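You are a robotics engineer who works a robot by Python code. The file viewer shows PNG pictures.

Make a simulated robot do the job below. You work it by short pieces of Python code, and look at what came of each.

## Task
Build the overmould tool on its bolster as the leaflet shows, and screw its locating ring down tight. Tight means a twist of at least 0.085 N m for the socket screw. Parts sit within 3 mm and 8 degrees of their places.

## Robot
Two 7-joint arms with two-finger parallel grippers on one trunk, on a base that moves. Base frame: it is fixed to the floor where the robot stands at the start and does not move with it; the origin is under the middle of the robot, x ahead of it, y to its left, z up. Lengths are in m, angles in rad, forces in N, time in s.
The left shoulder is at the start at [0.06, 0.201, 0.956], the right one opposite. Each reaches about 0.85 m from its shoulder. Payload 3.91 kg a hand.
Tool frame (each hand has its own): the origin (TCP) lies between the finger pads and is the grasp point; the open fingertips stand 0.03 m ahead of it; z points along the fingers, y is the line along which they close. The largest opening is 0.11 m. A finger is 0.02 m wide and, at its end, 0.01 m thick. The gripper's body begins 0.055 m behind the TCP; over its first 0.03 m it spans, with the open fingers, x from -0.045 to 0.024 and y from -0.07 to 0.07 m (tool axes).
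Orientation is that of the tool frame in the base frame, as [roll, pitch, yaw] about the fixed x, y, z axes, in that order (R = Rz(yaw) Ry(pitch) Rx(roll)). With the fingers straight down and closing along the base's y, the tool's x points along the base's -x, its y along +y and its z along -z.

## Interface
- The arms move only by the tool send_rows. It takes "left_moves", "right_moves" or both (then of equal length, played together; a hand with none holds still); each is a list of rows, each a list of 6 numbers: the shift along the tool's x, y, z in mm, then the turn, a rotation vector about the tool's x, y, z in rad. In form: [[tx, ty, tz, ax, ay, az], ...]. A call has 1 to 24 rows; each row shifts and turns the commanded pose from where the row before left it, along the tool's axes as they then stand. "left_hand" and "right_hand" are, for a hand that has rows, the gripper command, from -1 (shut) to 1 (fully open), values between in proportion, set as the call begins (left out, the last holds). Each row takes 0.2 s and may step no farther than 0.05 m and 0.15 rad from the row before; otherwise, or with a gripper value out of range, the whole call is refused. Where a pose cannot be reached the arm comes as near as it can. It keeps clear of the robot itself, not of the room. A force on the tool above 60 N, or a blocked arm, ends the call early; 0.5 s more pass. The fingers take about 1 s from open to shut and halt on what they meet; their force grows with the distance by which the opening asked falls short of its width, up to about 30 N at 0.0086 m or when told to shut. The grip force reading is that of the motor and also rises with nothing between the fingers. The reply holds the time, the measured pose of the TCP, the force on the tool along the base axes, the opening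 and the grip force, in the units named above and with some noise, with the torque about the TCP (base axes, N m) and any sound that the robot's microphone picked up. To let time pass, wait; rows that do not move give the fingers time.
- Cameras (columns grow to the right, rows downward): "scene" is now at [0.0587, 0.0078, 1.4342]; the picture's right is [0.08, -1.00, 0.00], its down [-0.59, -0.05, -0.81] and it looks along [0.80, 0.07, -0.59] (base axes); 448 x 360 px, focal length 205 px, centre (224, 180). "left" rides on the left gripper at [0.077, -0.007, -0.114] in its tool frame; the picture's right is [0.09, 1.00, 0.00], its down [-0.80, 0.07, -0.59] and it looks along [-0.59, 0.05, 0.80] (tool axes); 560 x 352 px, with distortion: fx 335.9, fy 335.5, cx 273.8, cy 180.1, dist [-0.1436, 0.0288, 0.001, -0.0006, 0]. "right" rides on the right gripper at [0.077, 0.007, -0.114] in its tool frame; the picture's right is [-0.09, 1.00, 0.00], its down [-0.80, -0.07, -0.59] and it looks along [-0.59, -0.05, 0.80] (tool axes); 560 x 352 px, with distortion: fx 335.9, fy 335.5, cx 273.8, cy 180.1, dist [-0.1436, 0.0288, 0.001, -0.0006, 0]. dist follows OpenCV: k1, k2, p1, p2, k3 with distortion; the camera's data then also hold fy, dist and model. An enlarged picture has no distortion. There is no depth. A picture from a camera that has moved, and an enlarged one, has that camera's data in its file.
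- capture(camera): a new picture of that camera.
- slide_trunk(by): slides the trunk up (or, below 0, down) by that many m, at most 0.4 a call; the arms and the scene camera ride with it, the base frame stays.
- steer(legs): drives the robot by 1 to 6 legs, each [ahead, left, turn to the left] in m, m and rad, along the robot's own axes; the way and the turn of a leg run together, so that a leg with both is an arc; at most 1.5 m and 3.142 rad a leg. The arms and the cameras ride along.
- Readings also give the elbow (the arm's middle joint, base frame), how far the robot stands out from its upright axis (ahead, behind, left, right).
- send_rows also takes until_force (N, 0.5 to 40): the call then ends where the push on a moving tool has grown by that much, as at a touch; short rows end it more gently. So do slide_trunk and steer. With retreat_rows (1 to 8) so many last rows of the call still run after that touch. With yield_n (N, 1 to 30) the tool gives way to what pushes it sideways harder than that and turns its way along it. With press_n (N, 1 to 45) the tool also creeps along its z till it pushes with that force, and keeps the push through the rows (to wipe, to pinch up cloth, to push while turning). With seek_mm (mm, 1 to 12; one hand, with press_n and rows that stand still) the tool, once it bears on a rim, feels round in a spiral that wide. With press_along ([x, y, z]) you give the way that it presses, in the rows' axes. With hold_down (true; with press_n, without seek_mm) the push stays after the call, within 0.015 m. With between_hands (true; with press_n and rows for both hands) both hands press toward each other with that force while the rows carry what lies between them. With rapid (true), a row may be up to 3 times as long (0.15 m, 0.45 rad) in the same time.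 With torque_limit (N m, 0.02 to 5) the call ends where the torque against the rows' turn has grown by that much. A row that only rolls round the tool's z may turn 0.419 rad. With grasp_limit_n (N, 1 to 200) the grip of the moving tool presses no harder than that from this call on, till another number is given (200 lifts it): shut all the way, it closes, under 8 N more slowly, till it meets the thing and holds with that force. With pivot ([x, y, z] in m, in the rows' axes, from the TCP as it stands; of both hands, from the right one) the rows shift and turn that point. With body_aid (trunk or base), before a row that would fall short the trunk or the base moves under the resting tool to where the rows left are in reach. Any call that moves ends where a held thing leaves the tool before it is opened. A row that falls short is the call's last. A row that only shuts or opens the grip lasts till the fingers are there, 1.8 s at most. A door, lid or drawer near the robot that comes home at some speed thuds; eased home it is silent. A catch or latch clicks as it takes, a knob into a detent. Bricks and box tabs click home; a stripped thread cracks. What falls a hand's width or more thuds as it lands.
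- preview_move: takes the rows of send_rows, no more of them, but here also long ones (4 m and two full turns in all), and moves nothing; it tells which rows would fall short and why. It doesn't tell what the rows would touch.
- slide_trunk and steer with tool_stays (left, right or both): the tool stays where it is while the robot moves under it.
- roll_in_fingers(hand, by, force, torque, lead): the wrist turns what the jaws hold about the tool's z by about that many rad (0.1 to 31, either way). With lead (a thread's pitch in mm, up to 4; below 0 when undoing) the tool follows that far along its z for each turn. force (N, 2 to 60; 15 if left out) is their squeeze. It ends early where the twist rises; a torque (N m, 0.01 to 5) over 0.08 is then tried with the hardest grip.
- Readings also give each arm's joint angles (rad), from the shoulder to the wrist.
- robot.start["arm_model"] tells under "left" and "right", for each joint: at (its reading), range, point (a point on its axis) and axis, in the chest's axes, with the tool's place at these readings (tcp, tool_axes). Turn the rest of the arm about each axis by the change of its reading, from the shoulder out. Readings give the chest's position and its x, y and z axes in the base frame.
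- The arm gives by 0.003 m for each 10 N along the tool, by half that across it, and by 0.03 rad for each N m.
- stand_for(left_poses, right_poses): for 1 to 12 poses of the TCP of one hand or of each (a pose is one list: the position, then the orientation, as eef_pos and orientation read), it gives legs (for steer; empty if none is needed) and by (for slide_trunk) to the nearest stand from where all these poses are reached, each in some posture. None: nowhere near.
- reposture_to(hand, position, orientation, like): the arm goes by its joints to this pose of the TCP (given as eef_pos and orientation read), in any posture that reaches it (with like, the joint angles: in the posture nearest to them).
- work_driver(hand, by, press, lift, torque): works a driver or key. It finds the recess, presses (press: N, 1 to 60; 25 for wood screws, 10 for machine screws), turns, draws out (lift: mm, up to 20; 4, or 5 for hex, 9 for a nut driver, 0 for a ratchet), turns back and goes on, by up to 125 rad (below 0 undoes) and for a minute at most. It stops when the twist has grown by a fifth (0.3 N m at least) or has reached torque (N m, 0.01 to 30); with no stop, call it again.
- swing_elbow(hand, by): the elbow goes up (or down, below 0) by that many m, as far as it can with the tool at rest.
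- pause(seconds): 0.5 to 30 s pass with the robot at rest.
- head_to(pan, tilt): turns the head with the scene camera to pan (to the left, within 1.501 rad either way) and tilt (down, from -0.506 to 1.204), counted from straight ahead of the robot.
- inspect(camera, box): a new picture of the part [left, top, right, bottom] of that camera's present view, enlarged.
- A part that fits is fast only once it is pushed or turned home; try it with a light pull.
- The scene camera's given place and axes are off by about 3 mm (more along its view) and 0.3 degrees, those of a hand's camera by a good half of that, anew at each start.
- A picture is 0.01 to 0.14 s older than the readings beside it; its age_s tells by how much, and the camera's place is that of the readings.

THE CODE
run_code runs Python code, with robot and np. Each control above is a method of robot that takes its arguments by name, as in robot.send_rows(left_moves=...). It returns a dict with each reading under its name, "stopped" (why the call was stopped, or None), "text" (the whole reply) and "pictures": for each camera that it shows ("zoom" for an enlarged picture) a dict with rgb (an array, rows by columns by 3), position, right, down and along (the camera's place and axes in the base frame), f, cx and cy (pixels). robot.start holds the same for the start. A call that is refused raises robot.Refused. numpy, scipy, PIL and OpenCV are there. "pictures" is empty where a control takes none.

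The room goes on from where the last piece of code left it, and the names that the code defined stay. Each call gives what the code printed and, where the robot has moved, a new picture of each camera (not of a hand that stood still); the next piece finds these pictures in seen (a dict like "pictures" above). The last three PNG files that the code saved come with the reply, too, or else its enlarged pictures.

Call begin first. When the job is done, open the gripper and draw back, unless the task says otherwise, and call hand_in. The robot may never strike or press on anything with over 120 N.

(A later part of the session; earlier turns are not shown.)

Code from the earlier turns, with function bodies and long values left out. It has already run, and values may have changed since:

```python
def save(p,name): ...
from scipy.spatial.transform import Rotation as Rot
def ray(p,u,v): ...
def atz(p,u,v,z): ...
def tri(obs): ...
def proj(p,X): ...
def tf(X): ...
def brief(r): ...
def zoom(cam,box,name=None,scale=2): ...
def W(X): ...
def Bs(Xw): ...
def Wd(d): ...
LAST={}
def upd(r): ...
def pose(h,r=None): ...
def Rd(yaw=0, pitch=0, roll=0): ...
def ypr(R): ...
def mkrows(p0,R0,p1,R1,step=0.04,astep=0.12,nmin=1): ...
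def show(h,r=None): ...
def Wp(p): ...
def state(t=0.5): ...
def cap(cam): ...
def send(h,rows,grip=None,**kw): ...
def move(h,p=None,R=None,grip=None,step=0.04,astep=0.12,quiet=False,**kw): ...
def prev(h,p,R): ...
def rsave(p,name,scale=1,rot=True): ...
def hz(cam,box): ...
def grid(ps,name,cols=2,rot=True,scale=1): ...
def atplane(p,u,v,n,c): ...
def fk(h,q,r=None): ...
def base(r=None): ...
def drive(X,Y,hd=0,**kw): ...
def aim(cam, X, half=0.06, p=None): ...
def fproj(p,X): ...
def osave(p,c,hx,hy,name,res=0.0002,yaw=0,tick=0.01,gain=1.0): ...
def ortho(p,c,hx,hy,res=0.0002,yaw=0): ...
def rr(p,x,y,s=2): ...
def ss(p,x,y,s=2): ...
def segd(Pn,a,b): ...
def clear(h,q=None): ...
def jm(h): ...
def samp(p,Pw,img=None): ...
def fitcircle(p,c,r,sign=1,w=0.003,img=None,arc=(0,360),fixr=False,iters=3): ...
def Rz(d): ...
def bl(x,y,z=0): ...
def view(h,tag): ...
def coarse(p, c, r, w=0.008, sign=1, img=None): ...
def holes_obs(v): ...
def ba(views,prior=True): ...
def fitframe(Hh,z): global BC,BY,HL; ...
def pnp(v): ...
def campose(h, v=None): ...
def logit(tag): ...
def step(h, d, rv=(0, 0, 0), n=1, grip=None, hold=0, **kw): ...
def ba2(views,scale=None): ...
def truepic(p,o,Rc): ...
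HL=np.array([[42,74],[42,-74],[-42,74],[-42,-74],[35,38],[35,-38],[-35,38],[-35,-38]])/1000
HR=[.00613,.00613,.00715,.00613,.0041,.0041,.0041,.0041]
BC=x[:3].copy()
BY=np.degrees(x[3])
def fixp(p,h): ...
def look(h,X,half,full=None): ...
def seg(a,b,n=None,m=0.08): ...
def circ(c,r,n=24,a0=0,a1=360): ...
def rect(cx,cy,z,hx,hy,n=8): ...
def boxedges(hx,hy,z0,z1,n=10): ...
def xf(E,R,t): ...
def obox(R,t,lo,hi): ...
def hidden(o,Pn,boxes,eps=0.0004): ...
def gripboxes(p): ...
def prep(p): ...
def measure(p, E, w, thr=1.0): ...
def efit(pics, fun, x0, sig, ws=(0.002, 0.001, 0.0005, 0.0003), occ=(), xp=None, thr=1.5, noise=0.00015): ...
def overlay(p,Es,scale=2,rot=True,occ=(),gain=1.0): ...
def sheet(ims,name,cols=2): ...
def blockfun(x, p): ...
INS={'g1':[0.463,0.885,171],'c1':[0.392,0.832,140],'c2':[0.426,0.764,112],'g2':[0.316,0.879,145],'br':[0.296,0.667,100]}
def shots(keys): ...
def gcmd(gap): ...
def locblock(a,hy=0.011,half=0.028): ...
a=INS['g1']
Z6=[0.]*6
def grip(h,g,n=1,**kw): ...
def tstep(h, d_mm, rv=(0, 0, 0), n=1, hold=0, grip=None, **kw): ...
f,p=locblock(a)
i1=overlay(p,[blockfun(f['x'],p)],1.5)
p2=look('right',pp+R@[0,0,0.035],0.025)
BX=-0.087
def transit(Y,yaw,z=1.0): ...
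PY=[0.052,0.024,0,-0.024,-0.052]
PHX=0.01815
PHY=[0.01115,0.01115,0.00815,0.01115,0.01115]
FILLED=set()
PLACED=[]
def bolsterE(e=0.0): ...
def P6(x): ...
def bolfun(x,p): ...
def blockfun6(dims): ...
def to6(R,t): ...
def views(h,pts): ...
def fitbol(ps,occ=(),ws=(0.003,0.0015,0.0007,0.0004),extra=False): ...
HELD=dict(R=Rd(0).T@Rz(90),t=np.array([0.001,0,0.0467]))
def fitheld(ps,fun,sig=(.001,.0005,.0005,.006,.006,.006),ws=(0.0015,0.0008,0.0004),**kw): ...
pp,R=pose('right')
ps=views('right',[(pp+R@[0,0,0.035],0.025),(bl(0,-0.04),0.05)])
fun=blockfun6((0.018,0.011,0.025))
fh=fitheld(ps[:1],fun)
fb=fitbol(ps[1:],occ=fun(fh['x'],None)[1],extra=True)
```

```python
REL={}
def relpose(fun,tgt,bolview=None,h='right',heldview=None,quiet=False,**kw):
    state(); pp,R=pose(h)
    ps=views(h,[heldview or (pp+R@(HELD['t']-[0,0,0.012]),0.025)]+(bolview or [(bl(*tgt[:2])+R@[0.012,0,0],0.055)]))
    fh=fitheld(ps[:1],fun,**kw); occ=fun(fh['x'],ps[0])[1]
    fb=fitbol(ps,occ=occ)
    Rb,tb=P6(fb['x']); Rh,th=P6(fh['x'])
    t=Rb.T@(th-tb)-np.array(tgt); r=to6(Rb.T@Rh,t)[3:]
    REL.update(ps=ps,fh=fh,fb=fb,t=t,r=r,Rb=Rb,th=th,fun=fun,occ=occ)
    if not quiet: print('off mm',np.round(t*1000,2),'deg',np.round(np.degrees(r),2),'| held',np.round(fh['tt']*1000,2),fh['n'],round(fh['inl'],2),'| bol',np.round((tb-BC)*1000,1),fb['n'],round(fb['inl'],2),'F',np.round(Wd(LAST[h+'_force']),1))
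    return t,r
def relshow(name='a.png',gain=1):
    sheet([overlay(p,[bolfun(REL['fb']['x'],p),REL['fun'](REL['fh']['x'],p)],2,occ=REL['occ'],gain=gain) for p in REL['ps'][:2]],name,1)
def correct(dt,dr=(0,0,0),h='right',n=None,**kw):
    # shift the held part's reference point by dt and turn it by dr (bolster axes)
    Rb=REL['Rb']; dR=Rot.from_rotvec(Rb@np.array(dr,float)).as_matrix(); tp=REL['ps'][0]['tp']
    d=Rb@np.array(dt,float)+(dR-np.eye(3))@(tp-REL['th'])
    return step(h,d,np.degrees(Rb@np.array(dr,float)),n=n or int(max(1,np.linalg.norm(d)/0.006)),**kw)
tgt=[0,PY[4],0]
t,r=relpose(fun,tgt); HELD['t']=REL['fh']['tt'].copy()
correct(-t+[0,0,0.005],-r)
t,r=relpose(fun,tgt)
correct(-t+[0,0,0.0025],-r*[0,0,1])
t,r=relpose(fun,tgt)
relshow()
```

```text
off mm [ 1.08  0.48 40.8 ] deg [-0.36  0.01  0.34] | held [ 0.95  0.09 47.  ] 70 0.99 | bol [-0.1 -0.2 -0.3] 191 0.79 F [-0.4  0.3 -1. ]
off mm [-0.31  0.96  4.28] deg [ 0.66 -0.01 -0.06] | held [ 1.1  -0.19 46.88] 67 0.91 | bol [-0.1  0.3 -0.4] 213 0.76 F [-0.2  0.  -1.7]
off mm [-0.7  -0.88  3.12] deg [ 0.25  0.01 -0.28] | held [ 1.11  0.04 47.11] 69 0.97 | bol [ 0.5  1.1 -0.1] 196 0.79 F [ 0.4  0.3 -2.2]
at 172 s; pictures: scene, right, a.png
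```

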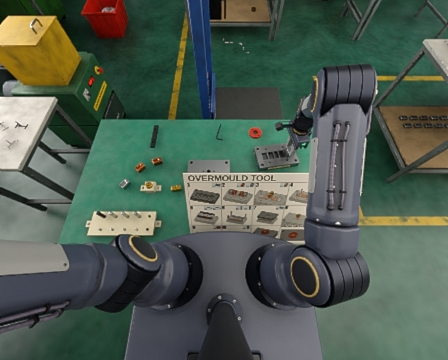

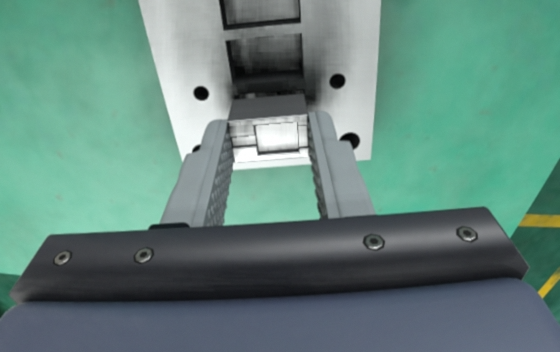

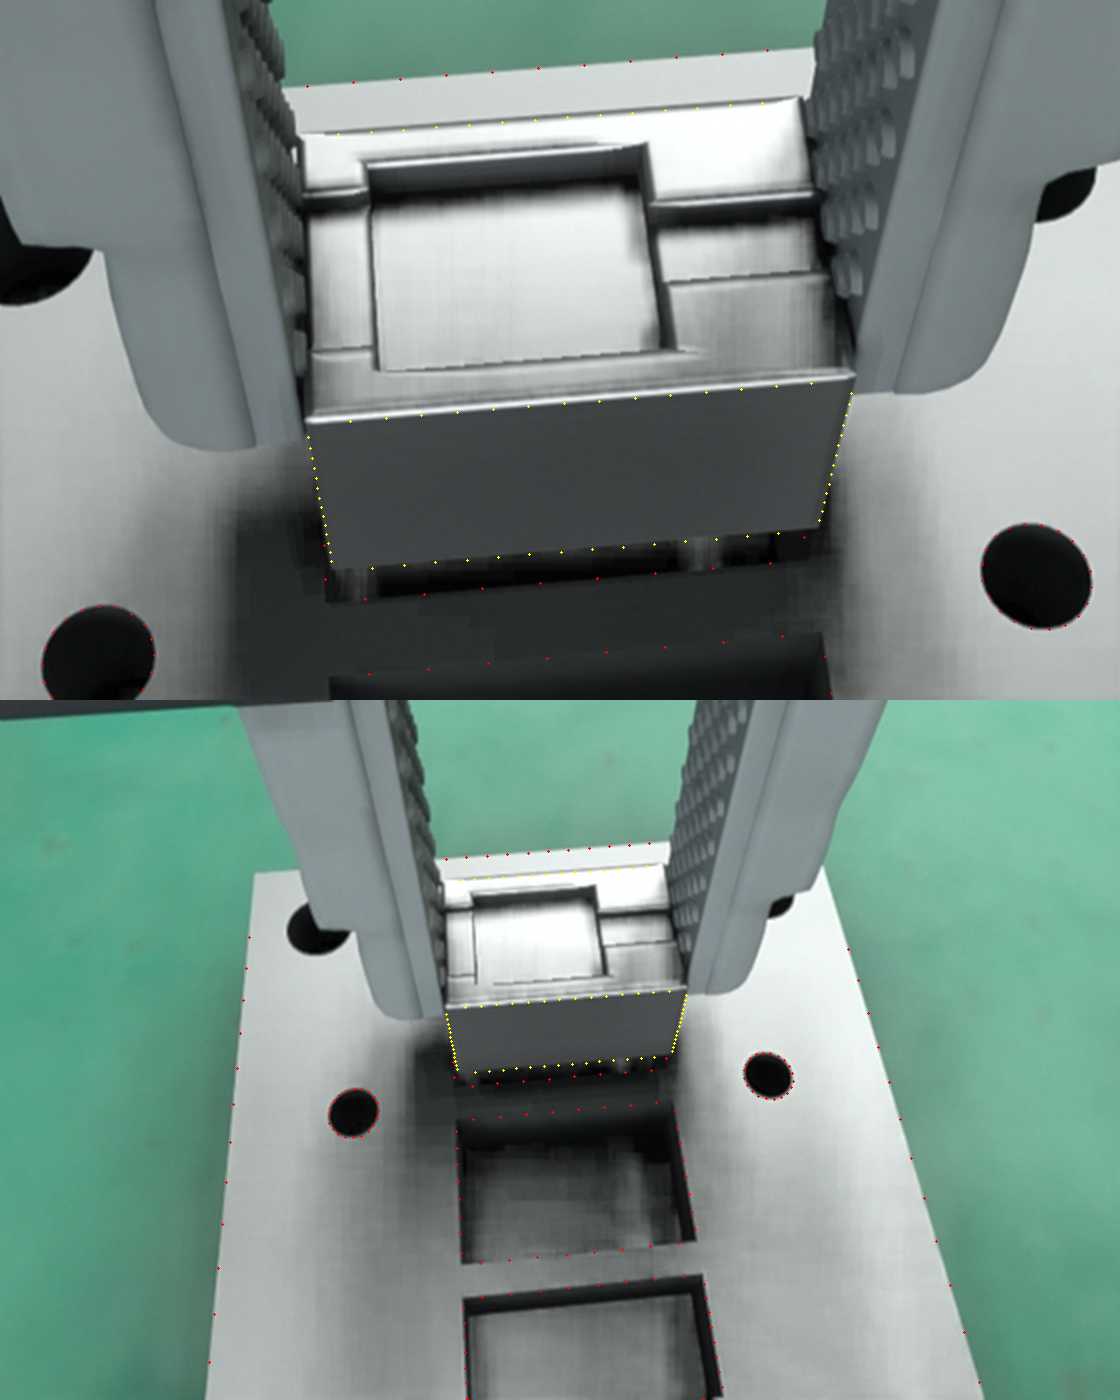

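```python
correct(-t*[0.6,0.6,1]+[0,0,0.0015],-r*[0,0,0.5])
t,r=relpose(fun,tgt)
r_=send('right',[Z6]*3,press_n=10,seek_mm=2); show('right'); print(r_['text'][-500:])
t,r=relpose(fun,tgt); relshow()
```

```text
off mm [ 0.36 -0.24  1.08] deg [ 0.28  0.13 -0.31] | held [ 1.13  0.2  47.02] 70 0.96 | bol [ 0.2  0.  -0.1] 205 0.77 F [-0.  -0.4 -2.1]
right t 190.9 p [0.4635 0.1902 0.8616] ypr [-80.19  -0.06   0.03] F [-0.1 -3.2  8.8] T [-0.16  0.13 -0.2 ] gap 0.0357 gf 29.9 stop: None
08, -0.597, 1.382, 0.264, 0.724, 1.066]
right_elbow: [0.5976, 0.16, 1.299]
right joints allow a turn about the tool's z of: [2.443, -4.887]
the right tool went since the first touch: [0.0001, -0.0001, 0.0]
trunk travel left (down, up): [-0.579, 0.011]
robot x, y, heading: [0.553, 0.5682, -0.922]
stands out: [0.611, 0.287, 0.567, 0.328]
chest position: [0.5529, 0.5682, 1.1361]
chest axes: [[0.6051, -0.7962, -0.0012], [0.7962, 0.6051, -0.0003], [0.001, -0.0008, 1.0]]
head pan, tilt: [0.002, 1.101]
off mm [  0.03  -0.11 -15.94] deg [-0.01  0.05  0.53] | held [ 1.2   0.18 47.03] 50 0.84 | bol [ 0.9 -0.2  0.3] 201 0.83 F [-1.5 -4.8  8.1]
at 191 s; pictures: scene, right, a.png
```

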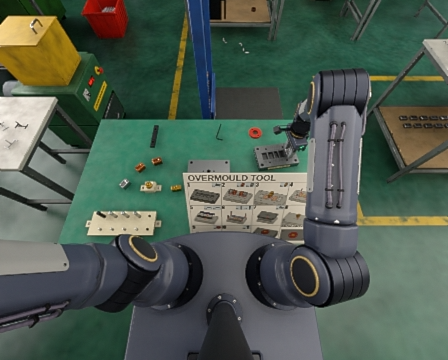

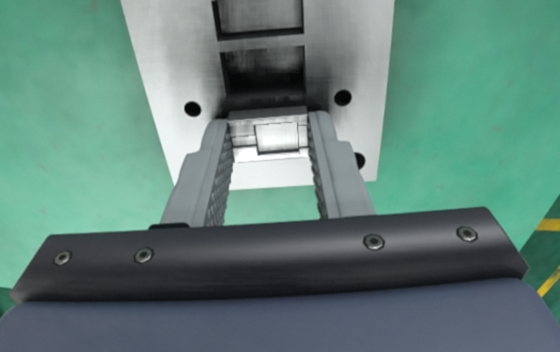

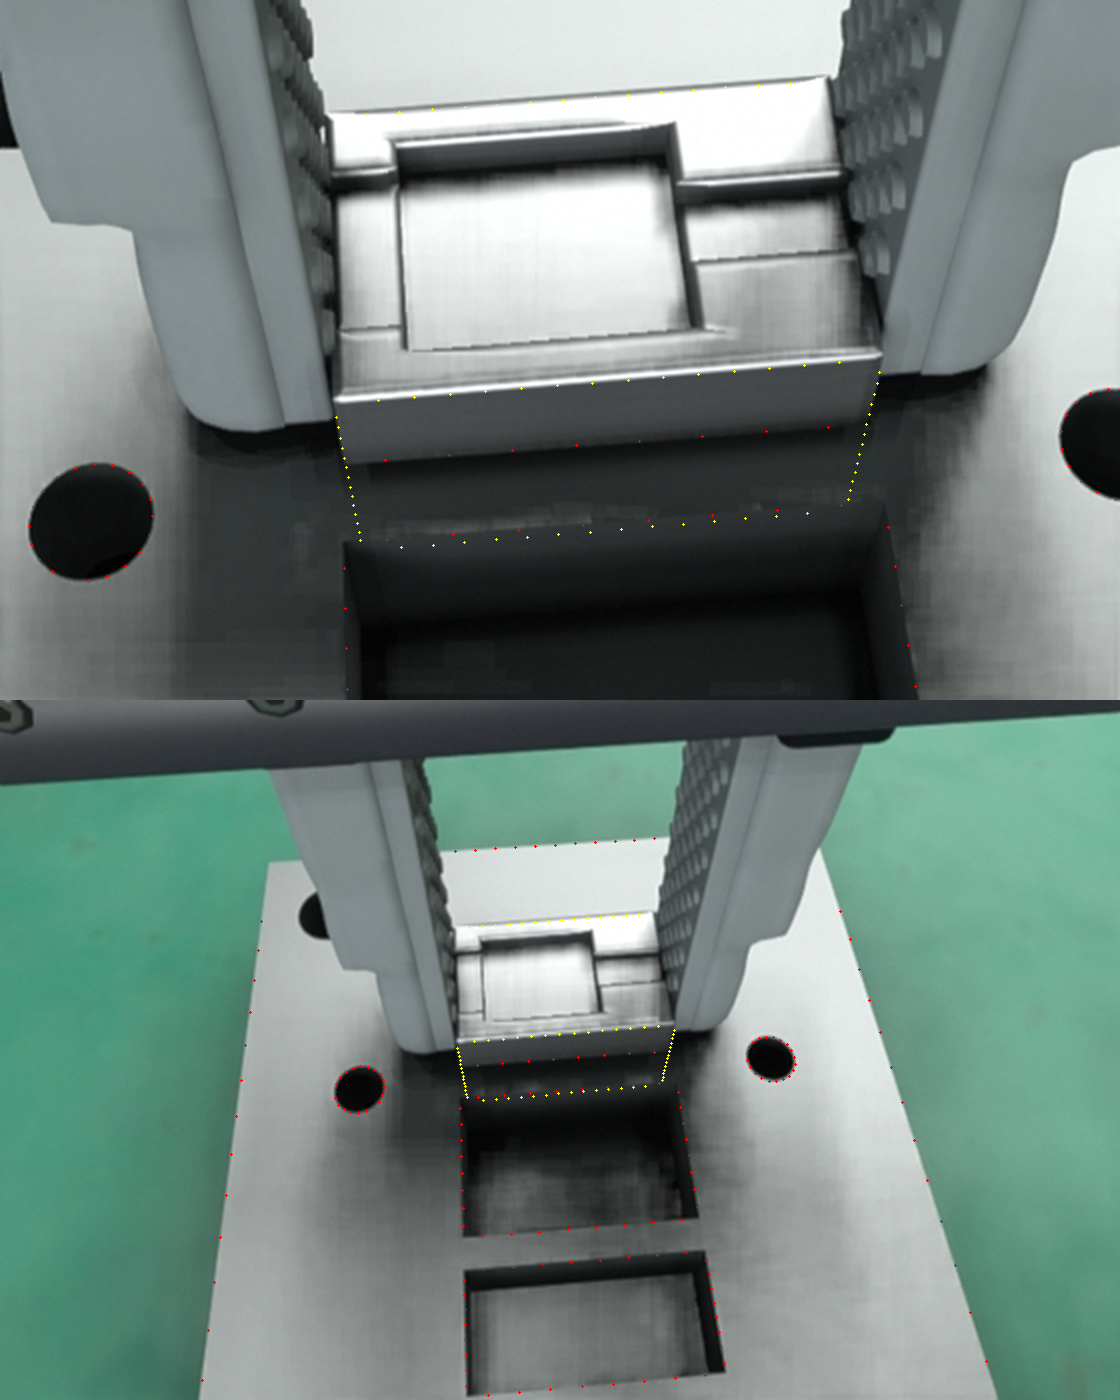

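```python
tstep('right',[0,0,-2]); grip('right',gcmd(0.054))
tstep('right',[0,0,-50],n=4); state(); show('right')
FILLED.add(('p',4)); PLACED.append(([-0.018,PY[4]-0.011,0],[0.018,PY[4]+0.011,0.009]))
p=look('right',bl(0,-0.04),0.05); i1=overlay(p,[],1.5)
def pickblock(k,hy=0.011,yaw=None):
    a=INS[k]; yaw=a[2]-90 if yaw is None else yaw
    move('right',[a[0],a[1],0.98],Rd(yaw,0),grip=gcmd(0.054),quiet=True); jm('right')
    move('right',[a[0],a[1],0.868],Rd(yaw,0),quiet=True); jm('right'); state()
    f,p=locblock(a,hy); return f,p
def takeblock(f,p,hy=0.011):
    d=p['tR'].T@(f['x'][:3]-p['tp'])*1000; dy=(np.degrees(f['x'][3])-90-ypr(p['tR'])[0]+90)%180-90
    assert abs(d[0])<6 and abs(d[1])<6 and abs(dy)<8,(d,dy)
    tstep('right',[d[0],d[1],0],[0,0,-dy]); tstep('right',[0,0,d[2]-22.2],n=6,until_force=6); show('right')
    grip('right',-1); assert abs(LAST['right_finger_gap']-0.0357)<0.001
    f2,p2=locblock([*f['x'][:2],np.degrees(f['x'][3])],hy)
    HELD['t']=p2['tR'].T@(f2['x'][:3]-p2['tp'])+[0,0,0.025]
    tstep('right',[0,0,-60],n=4); state(); show('right')
    return overlay(p2,[blockfun(f2['x'],p2)],1.5)
transit(0.74,0)
f,p=pickblock('c1'); sheet([i1,overlay(p,[blockfun(f['x'],p)],1.5)],'a.png',1)
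```

```text
right t 193.5 p [0.4628 0.192  0.8618] ypr [-80.82   0.06  -0.32] F [0.5 0.1 0.3] T [-0.01 -0.01  0.01] gap 0.0541 gf 0.0 stop: None
right t 195.2 p [0.4617 0.1925 0.9092] ypr [-80.71  -0.17   0.32] F [0.3 0.7 0. ] T [0. 0. 0.] gap 0.0541 gf 0.1 stop: None
base [-0.0877  0.7388 -0.004 ] stop: None
right q [-0.264, 0.787, -0.346, 1.415, -0.126, 0.981, 0.093] elbow [0.2015 0.5117 1.3815] {'upper': np.float64(0.18), 'fore': np.float64(0.186), 'hand': np.float64(0.173), 'cam': np.float64(0.122)} chest 1.1345
right q [-0.654, 1.052, -0.073, 1.314, -0.267, 1.0, -0.086] elbow [0.2074 0.6483 1.3543] {'upper': np.float64(0.172), 'fore': np.float64(0.199), 'hand': np.float64(0.229), 'cam': np.float64(0.17)} chest 1.1345
right q [-0.602, 1.258, -0.096, 1.312, -0.291, 0.778, -0.065] elbow [0.2372 0.6734 1.2953] {'upper': np.float64(0.137), 'fore': np.float64(0.15), 'hand': np.float64(0.217), 'cam': np.float64(0.181)} chest 1.1346
block [0.3939 0.8312 0.8258] 139.5503791743797 70 0.8571428571428571 in tool [ 0.3948  0.8951 42.9422]
at 210 s; pictures: scene, right, left, a.png
```

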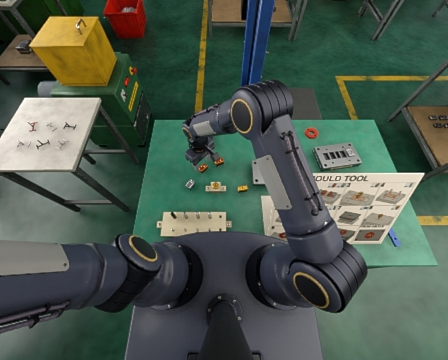

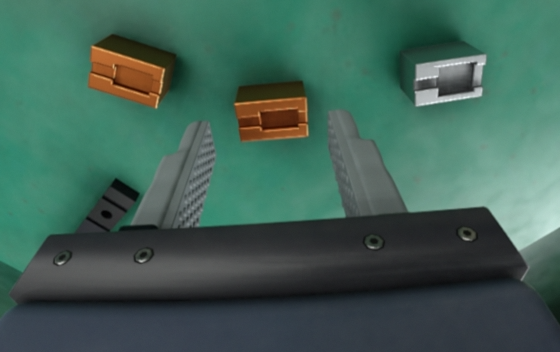

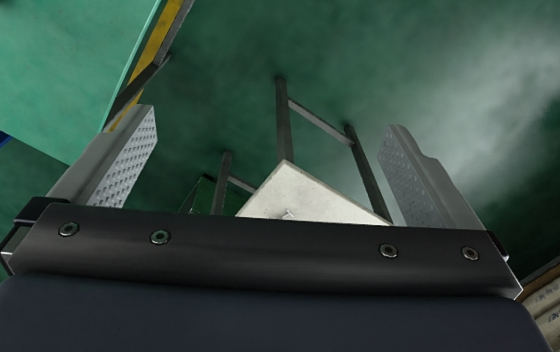

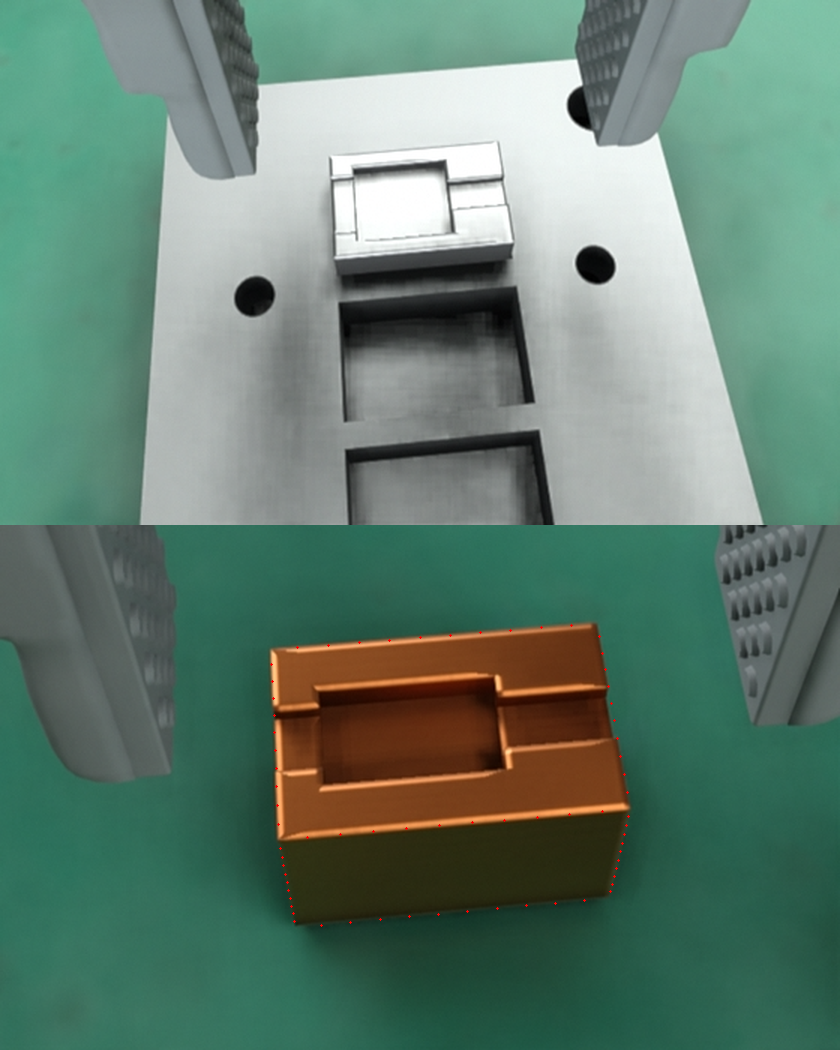

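```python
i1=takeblock(f,p)
def lineup(fun,tgt,hover=0.0015,tol=0.0003,nmax=6,yawgain=0.7,**kw):
    t,r=relpose(fun,tgt,**kw); HELD['t']=REL['fh']['tt'].copy()
    correct(-t+[0,0,0.005],-r*[0.5,0.5,1])
    for i in range(nmax):
        t,r=relpose(fun,tgt,**kw)
        if np.abs(t[:2]).max()<tol and t[2]<hover+0.001 and abs(r[2]*yawgain)<np.radians(0.25): break
        correct(-t*[0.65,0.65,0]+[0,0,max(min(hover-t[2],0.0005),-0.002)],-r*[0,0,yawgain])
    else: t,r=relpose(fun,tgt,**kw)
    return t,r
def toPocket(k):
    transit(0.47,0)
    move('right',bl(0,PY[k],0.047+0.04),Rd(BY-90,0),quiet=True); jm('right')
    return lineup(fun,[0,PY[k],0])
t,r=toPocket(3); relshow()
```

```text
right t 211.7 p [0.3929 0.8313 0.8482] ypr [49.53  0.11 -0.03] F [-0.3 -0.4  1.4] T [-0.01 -0.02 -0.01] gap 0.0541 gf 0.0 stop: None
right t 213.3 p [0.3929 0.8317 0.8486] ypr [49.58  0.23  0.09] F [-1.3 -0.5  2.8] T [-0.01  0.03  0.  ] gap 0.0354 gf 30.4 stop: None
block [0.3934 0.8317 0.8258] 138.58539557989957 43 0.627906976744186 in tool [-0.6786  0.1053 23.1095]
right t 215.0 p [0.3928 0.8315 0.9072] ypr [49.53  0.29  0.15] F [ 0.4 -0.6 -2. ] T [-0.01  0.03 -0.02] gap 0.0354 gf 30.0 stop: None
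base [-0.0829  0.4711  0.006 ] stop: None
right q [-0.253, 0.778, -0.319, 1.429, -0.159, 0.969, 0.105] elbow [0.2036 0.2446 1.3816] {'upper': np.float64(0.178), 'fore': np.float64(0.186), 'hand': np.float64(0.174), 'cam': np.float64(0.122)} chest 1.134
right q [-0.267, 0.955, -0.616, 1.463, 0.208, 0.787, 1.155] elbow [0.2391 0.2724 1.3441] {'upper': np.float64(0.157), 'fore': np.float64(0.141), 'hand': np.float64(0.116), 'cam': np.float64(0.172)} chest 1.1361
off mm [ 0.44  0.13 40.96] deg [-0.2  -0.29  0.22] | held [-0.6   0.08 47.76] 60 1.0 | bol [-0.3  1.2 -0.3] 187 0.87 F [ 0.6  0.8 -1.8]
off mm [-0.01 -0.81  4.43] deg [-0.46  0.07 -0.14] | held [-0.69 -0.09 47.58] 58 0.91 | bol [ 1.   0.6 -0.1] 145 0.9 F [ 0.4 -0.5 -1.1]
off mm [0.05 0.02 3.06] deg [-0.29  0.07 -0.04] | held [-0.47 -0.12 47.45] 60 0.93 | bol [ 0.1  0.8 -0.5] 141 0.91 F [ 0.6 -0.2 -1.2]
off mm [0.02 0.49 0.87] deg [-0.15  0.09 -0.16] | held [-0.28 -0.12 47.45] 60 0.98 | bol [0.7 0.5 0.3] 136 0.93 F [-0.6  0.9 -1.2]
off mm [-0.16 -0.1   1.98] deg [-0.28  0.09 -0.1 ] | held [-0.27  0.03 47.45] 60 1.0 | bol [-0.1  0.8 -0.4] 148 0.9 F [-0.7  0.3 -1.4]
at 233 s; pictures: scene, right, left, a.png
```

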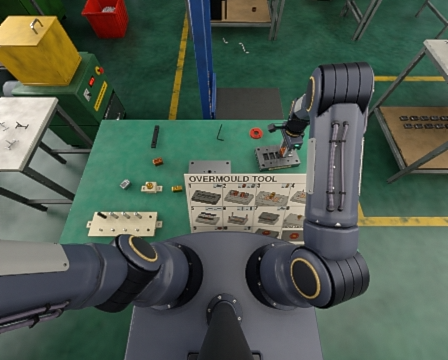

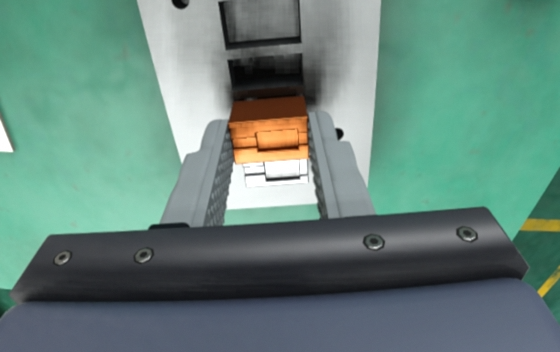

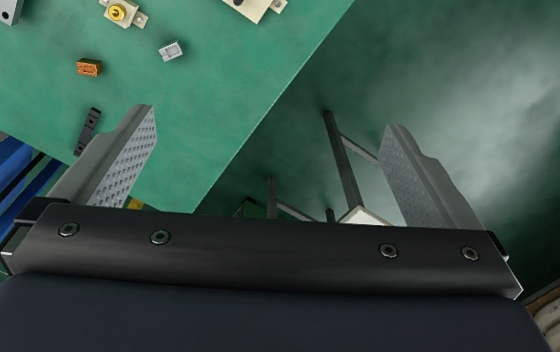

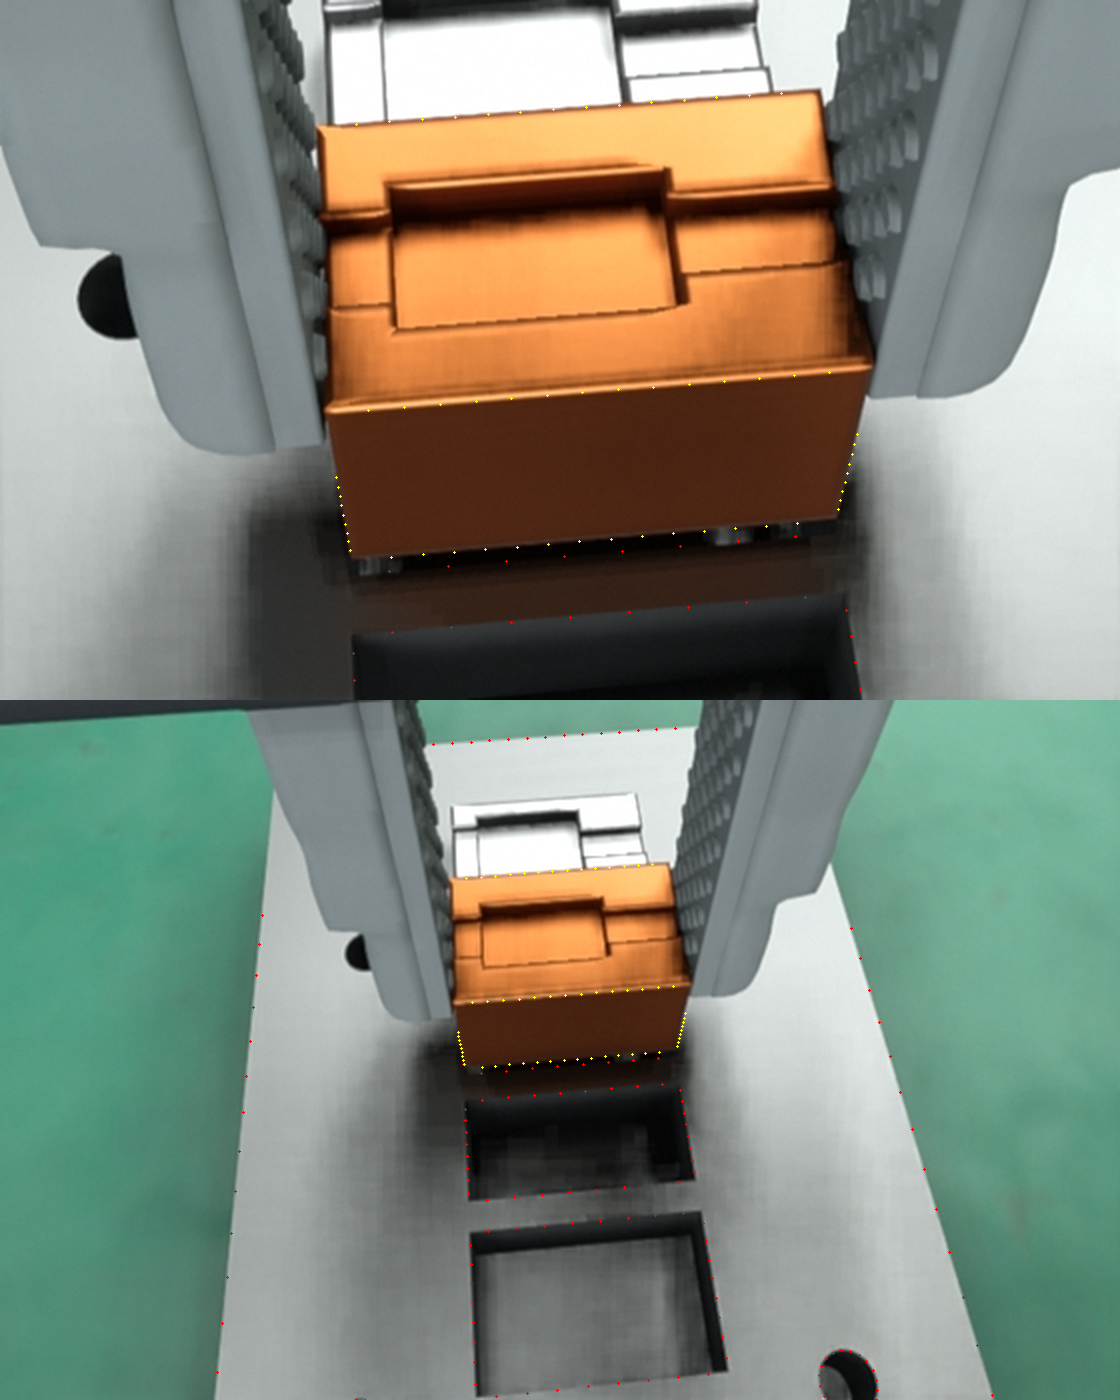

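```python
def sink(mm,n=24,f=5,h='right'):
    p0=pose(h)[0]
    r=step(h,[0,0,-mm/1000],n=n,until_force=f); state(); print('sank',round((p0[2]-pose(h)[0][2])*1000,1),'of',round(mm,1),'F',np.round(Wd(LAST[h+'_force']),1),'stopped' if r['stopped'] else '')
    return (p0[2]-pose(h)[0][2])*1000
sink(t[2]*1000+18)
t,r=relpose(fun,[0,PY[3],0]); relshow()
```

```text
sank 17.6 of 20.0 F [ 1.3  1.2 -0.9] stopped
off mm [  0.45  -0.31 -15.42] deg [-0.19  0.07 -0.17] | held [-0.4   0.54 47.48] 55 0.75 | bol [ 0.   0.6 -0.3] 149 0.91 F [ 0.5  1.  -0.9]
at 239 s; pictures: scene, right, a.png
```

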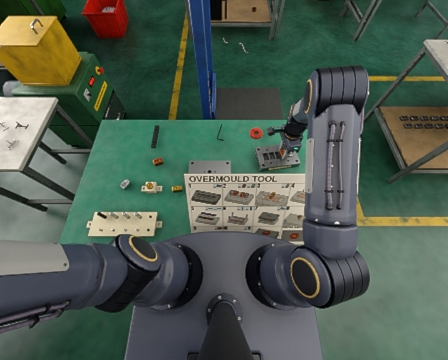

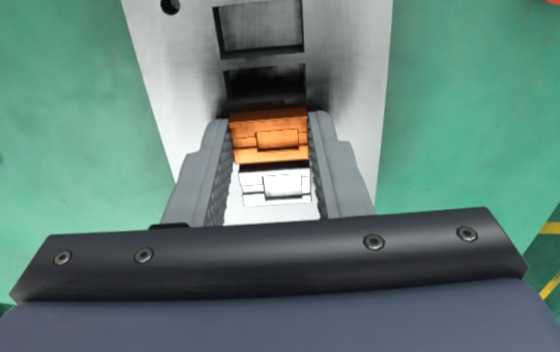

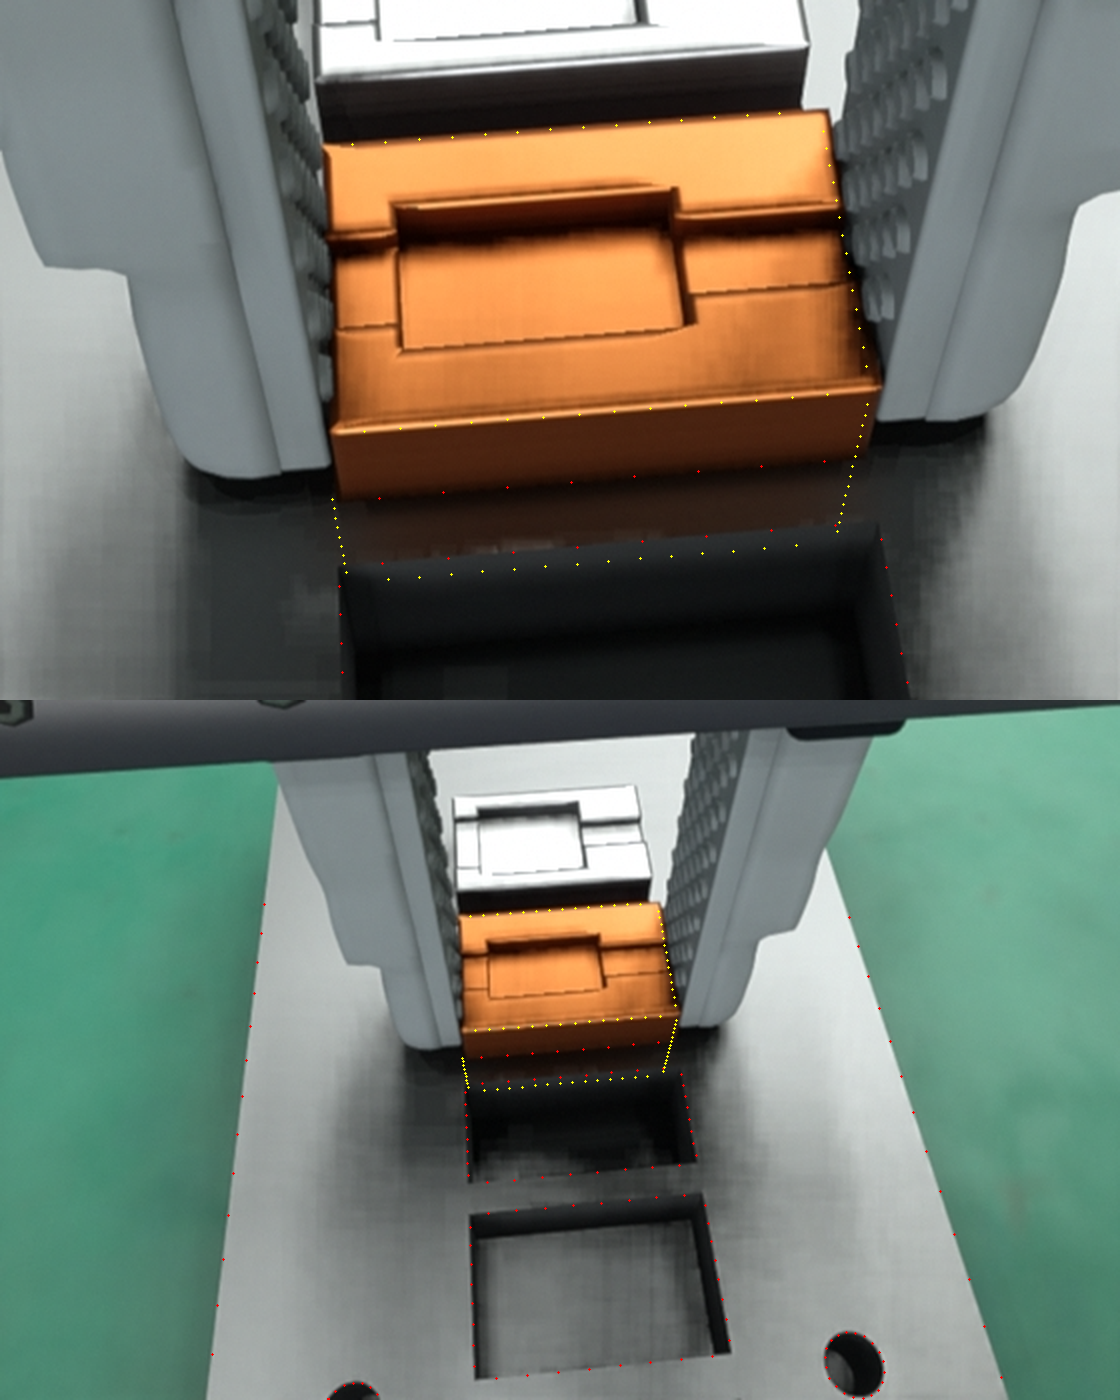

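```python
def release_block(k):
    grip('right',gcmd(0.054)); tstep('right',[0,0,-50],n=4); state()
    hy=PHY[k]-0.00015
    FILLED.add(('p',k)); PLACED.append(([-0.018,PY[k]-hy,0],[0.018,PY[k]+hy,0.009]))
    return overlay(look('right',bl(0,PY[k]),0.05),[],1.5)
i0=release_block(3)
transit(0.74,0)
f,p=pickblock('c2'); assert f['inl']>0.6
i1=takeblock(f,p)
t,r=toPocket(1)
sheet([i0,i1],'b.png',2); relshow()
```

```text
right t 240.4 p [0.4577 0.2197 0.8629] ypr [-80.82  -0.11  -0.15] F [-0.3 -1.   0.5] T [-0.03 -0.02  0.02] gap 0.0544 gf 0.1 stop: None
base [-0.0875  0.7414 -0.004 ] stop: None
right q [-0.25, 0.773, -0.321, 1.435, -0.155, 0.967, 0.105] elbow [0.1965 0.5122 1.3842] {'upper': np.float64(0.183), 'fore': np.float64(0.183), 'hand': np.float64(0.168), 'cam': np.float64(0.116)} chest 1.1346
right q [-0.571, 0.995, -0.175, 1.347, -0.202, 0.974, 0.183] elbow [0.2104 0.6194 1.3608] {'upper': np.float64(0.174), 'fore': np.float64(0.183), 'hand': np.float64(0.19), 'cam': np.float64(0.144)} chest 1.1346
right q [-0.508, 1.211, -0.182, 1.333, -0.216, 0.761, 0.192] elbow [0.2462 0.6398 1.2995] {'upper': np.float64(0.136), 'fore': np.float64(0.131), 'hand': np.float64(0.18), 'cam': np.float64(0.159)} chest 1.1346
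block [0.426  0.7627 0.8259] 113.2178162796529 70 0.9571428571428572 in tool [ 1.0863  0.602  42.7585]
right t 257.7 p [0.4251 0.7628 0.8484] ypr [23.69 -0.17 -0.15] F [-0.2  1.2 -0.6] T [ 0.01 -0.01 -0.03] gap 0.0544 gf 0.0 stop: None
right t 259.4 p [0.425  0.763  0.8479] ypr [23.63 -0.06  0.09] F [ 0.5 -1.  -0.2] T [-0.01 -0.02  0.  ] gap 0.0356 gf 29.9 stop: None
block [0.4261 0.7639 0.8259] 113.85983624399998 54 0.8703703703703703 in tool [-1.4494  0.4812 22.1256]
right t 261.2 p [0.4253 0.7633 0.9065] ypr [23.63 -0.06  0.21] F [-0.1 -0.  -2. ] T [-0.03  0.03 -0.01] gap 0.0356 gf 30.4 stop: None
base [-0.0857  0.4764 -0.002 ] stop: None
right q [-0.241, 0.777, -0.3, 1.431, -0.169, 0.969, 0.115] elbow [0.2024 0.2445 1.3803] {'upper': np.float64(0.18), 'fore': np.float64(0.185), 'hand': np.float64(0.171), 'cam': np.float64(0.119)} chest 1.135
right q [-0.365, 0.974, -0.604, 1.499, 0.199, 0.766, 1.258] elbow [0.2356 0.3036 1.3476] {'upper': np.float64(0.161), 'fore': np.float64(0.137), 'hand': np.float64(0.11), 'cam': np.float64(0.166)} chest 1.135
off mm [ 0.13 -0.45 40.78] deg [-0.43  0.06  0.39] | held [-1.71 -0.23 46.85] 57 0.88 | bol [-1.2 -0.2  0.1] 178 0.81 F [ 0.7 -0.3 -0.7]
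off mm [0.52 0.09 5.13] deg [-0.23  0.16 -0.27] | held [-1.46 -0.03 46.55] 57 0.98 | bol [-0.4  0.2 -0.3] 233 0.77 F [-0.1 -0.2 -0.2]
off mm [0.46 0.71 3.22] deg [ 0.36  0.28 -0.22] | held [-1.37  0.27 46.68] 51 0.84 | bol [-0.4 -0.1 -0.5] 237 0.8 F [-0.4 -0.1 -2.1]
off mm [0.22 0.17 1.49] deg [-0.08  0.04  0.18] | held [-1.29 -0.24 46.29] 56 0.91 | bol [-0.4 -0.6 -0.3] 227 0.71 F [ 0.7 -0.6 -1.5]
at 277 s; pictures: scene, right, b.png, a.png
```

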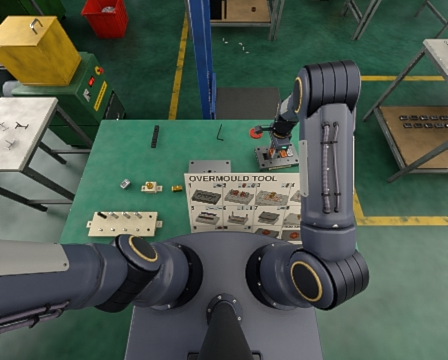

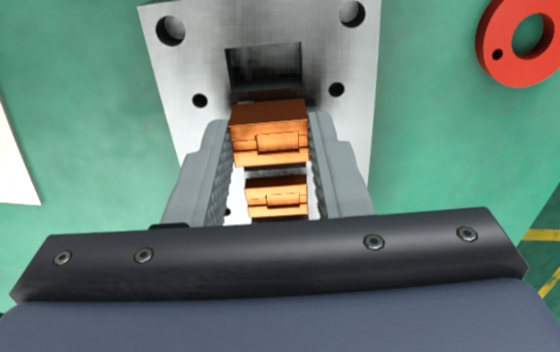

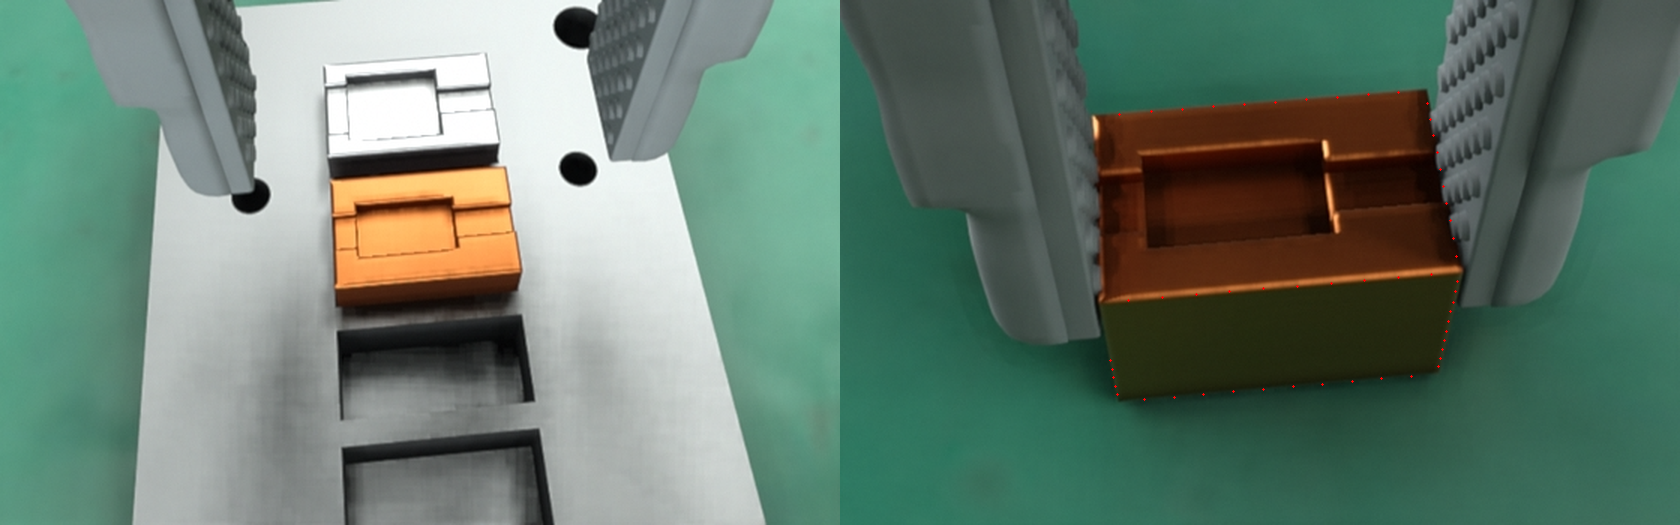

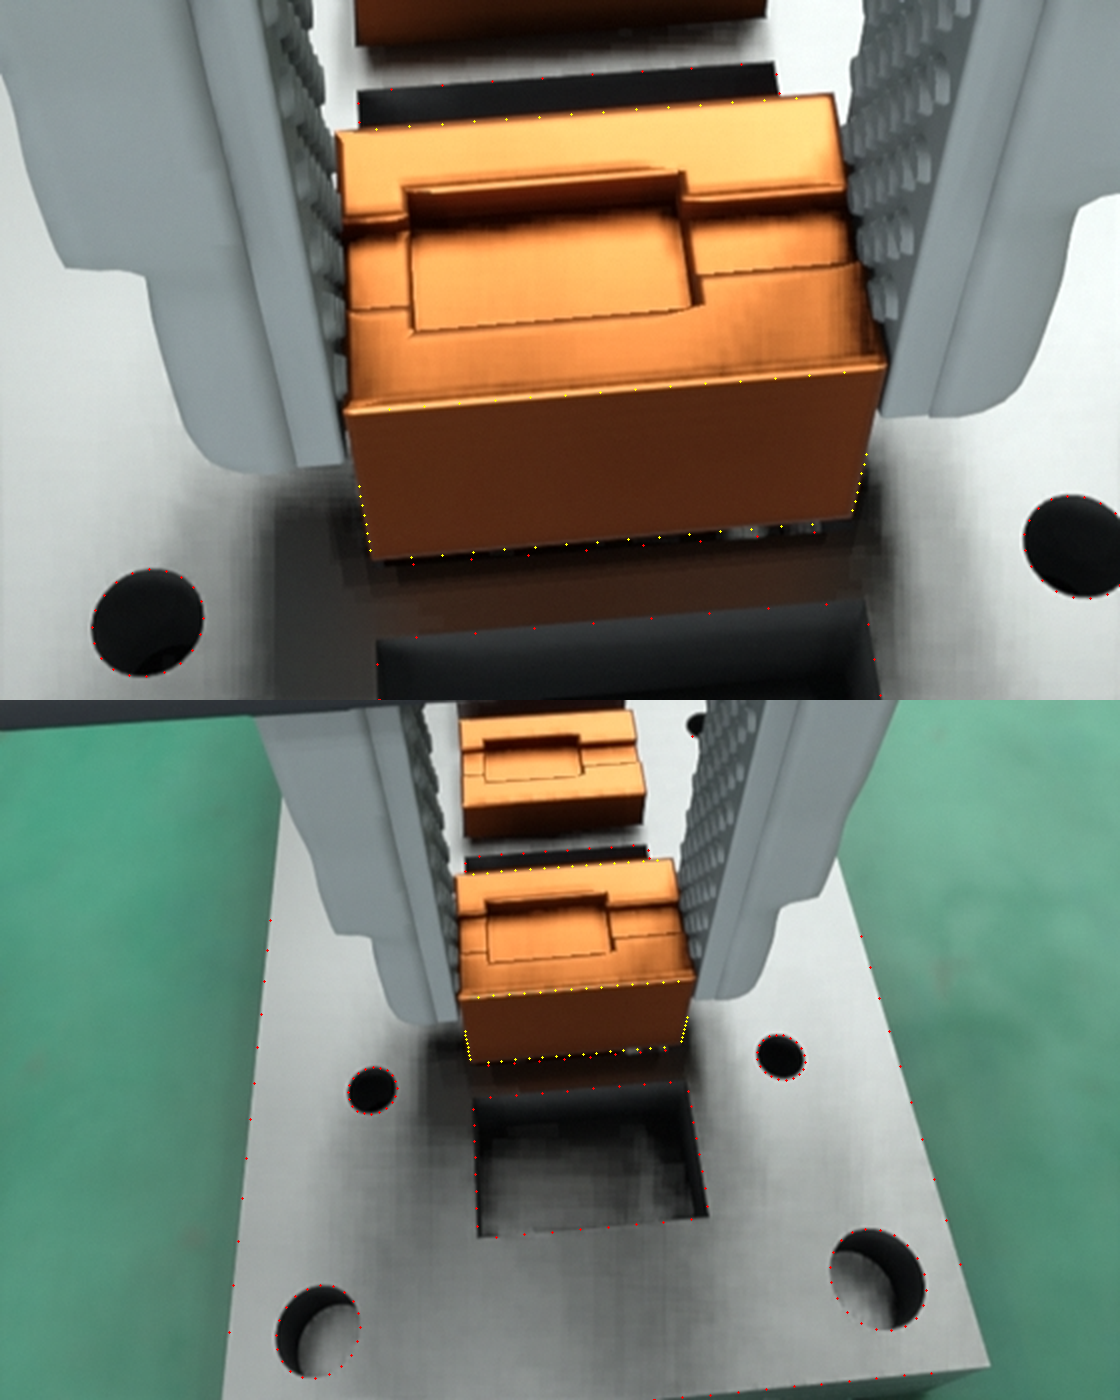

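```python
want=t[2]*1000+16
d=sink(want+2)
if d>want-1.5:
    i0=release_block(1)
    transit(0.74,0)
    INS['g2']=[0.3155,0.879,145]
    f,p=pickblock('g2')
    sheet([i0,overlay(p,[blockfun(f['x'],p)],1.5)],'a.png',2)
else:
    t,r=relpose(fun,[0,PY[1],0]); relshow()
```

```text
sank 18.9 of 19.5 F [ 0.5 -0.8 -0.7] stopped
right t 284.2 p [0.4507 0.2675 0.8606] ypr [-80.59  -0.11  -0.03] F [ 0.4 -0.  -0.7] T [-0.03 -0.01 -0.03] gap 0.0543 gf 0.0 stop: None
base [-0.0912  0.737   0.002 ] stop: None
right q [-0.251, 0.777, -0.311, 1.433, -0.162, 0.969, 0.124] elbow [0.201  0.5135 1.3812] {'upper': np.float64(0.182), 'fore': np.float64(0.184), 'hand': np.float64(0.168), 'cam': np.float64(0.116)} chest 1.135
right q [-0.778, 1.028, -0.003, 1.443, -0.311, 0.942, 0.037] elbow [0.1784 0.669  1.3692] {'upper': np.float64(0.187), 'fore': np.float64(0.22), 'hand': np.float64(0.23), 'cam': np.float64(0.188)} chest 1.1362
right q [-0.735, 1.244, -0.038, 1.454, -0.346, 0.707, 0.056] elbow [0.207  0.7037 1.3092] {'upper': np.float64(0.157), 'fore': np.float64(0.172), 'hand': np.float64(0.233), 'cam': np.float64(0.188)} chest 1.1362
block [0.3149 0.878  0.8263] 145.61923196394122 70 0.9428571428571428 in tool [-1.4457  0.5777 41.9046]
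at 300 s; pictures: scene, right, left, a.png
```

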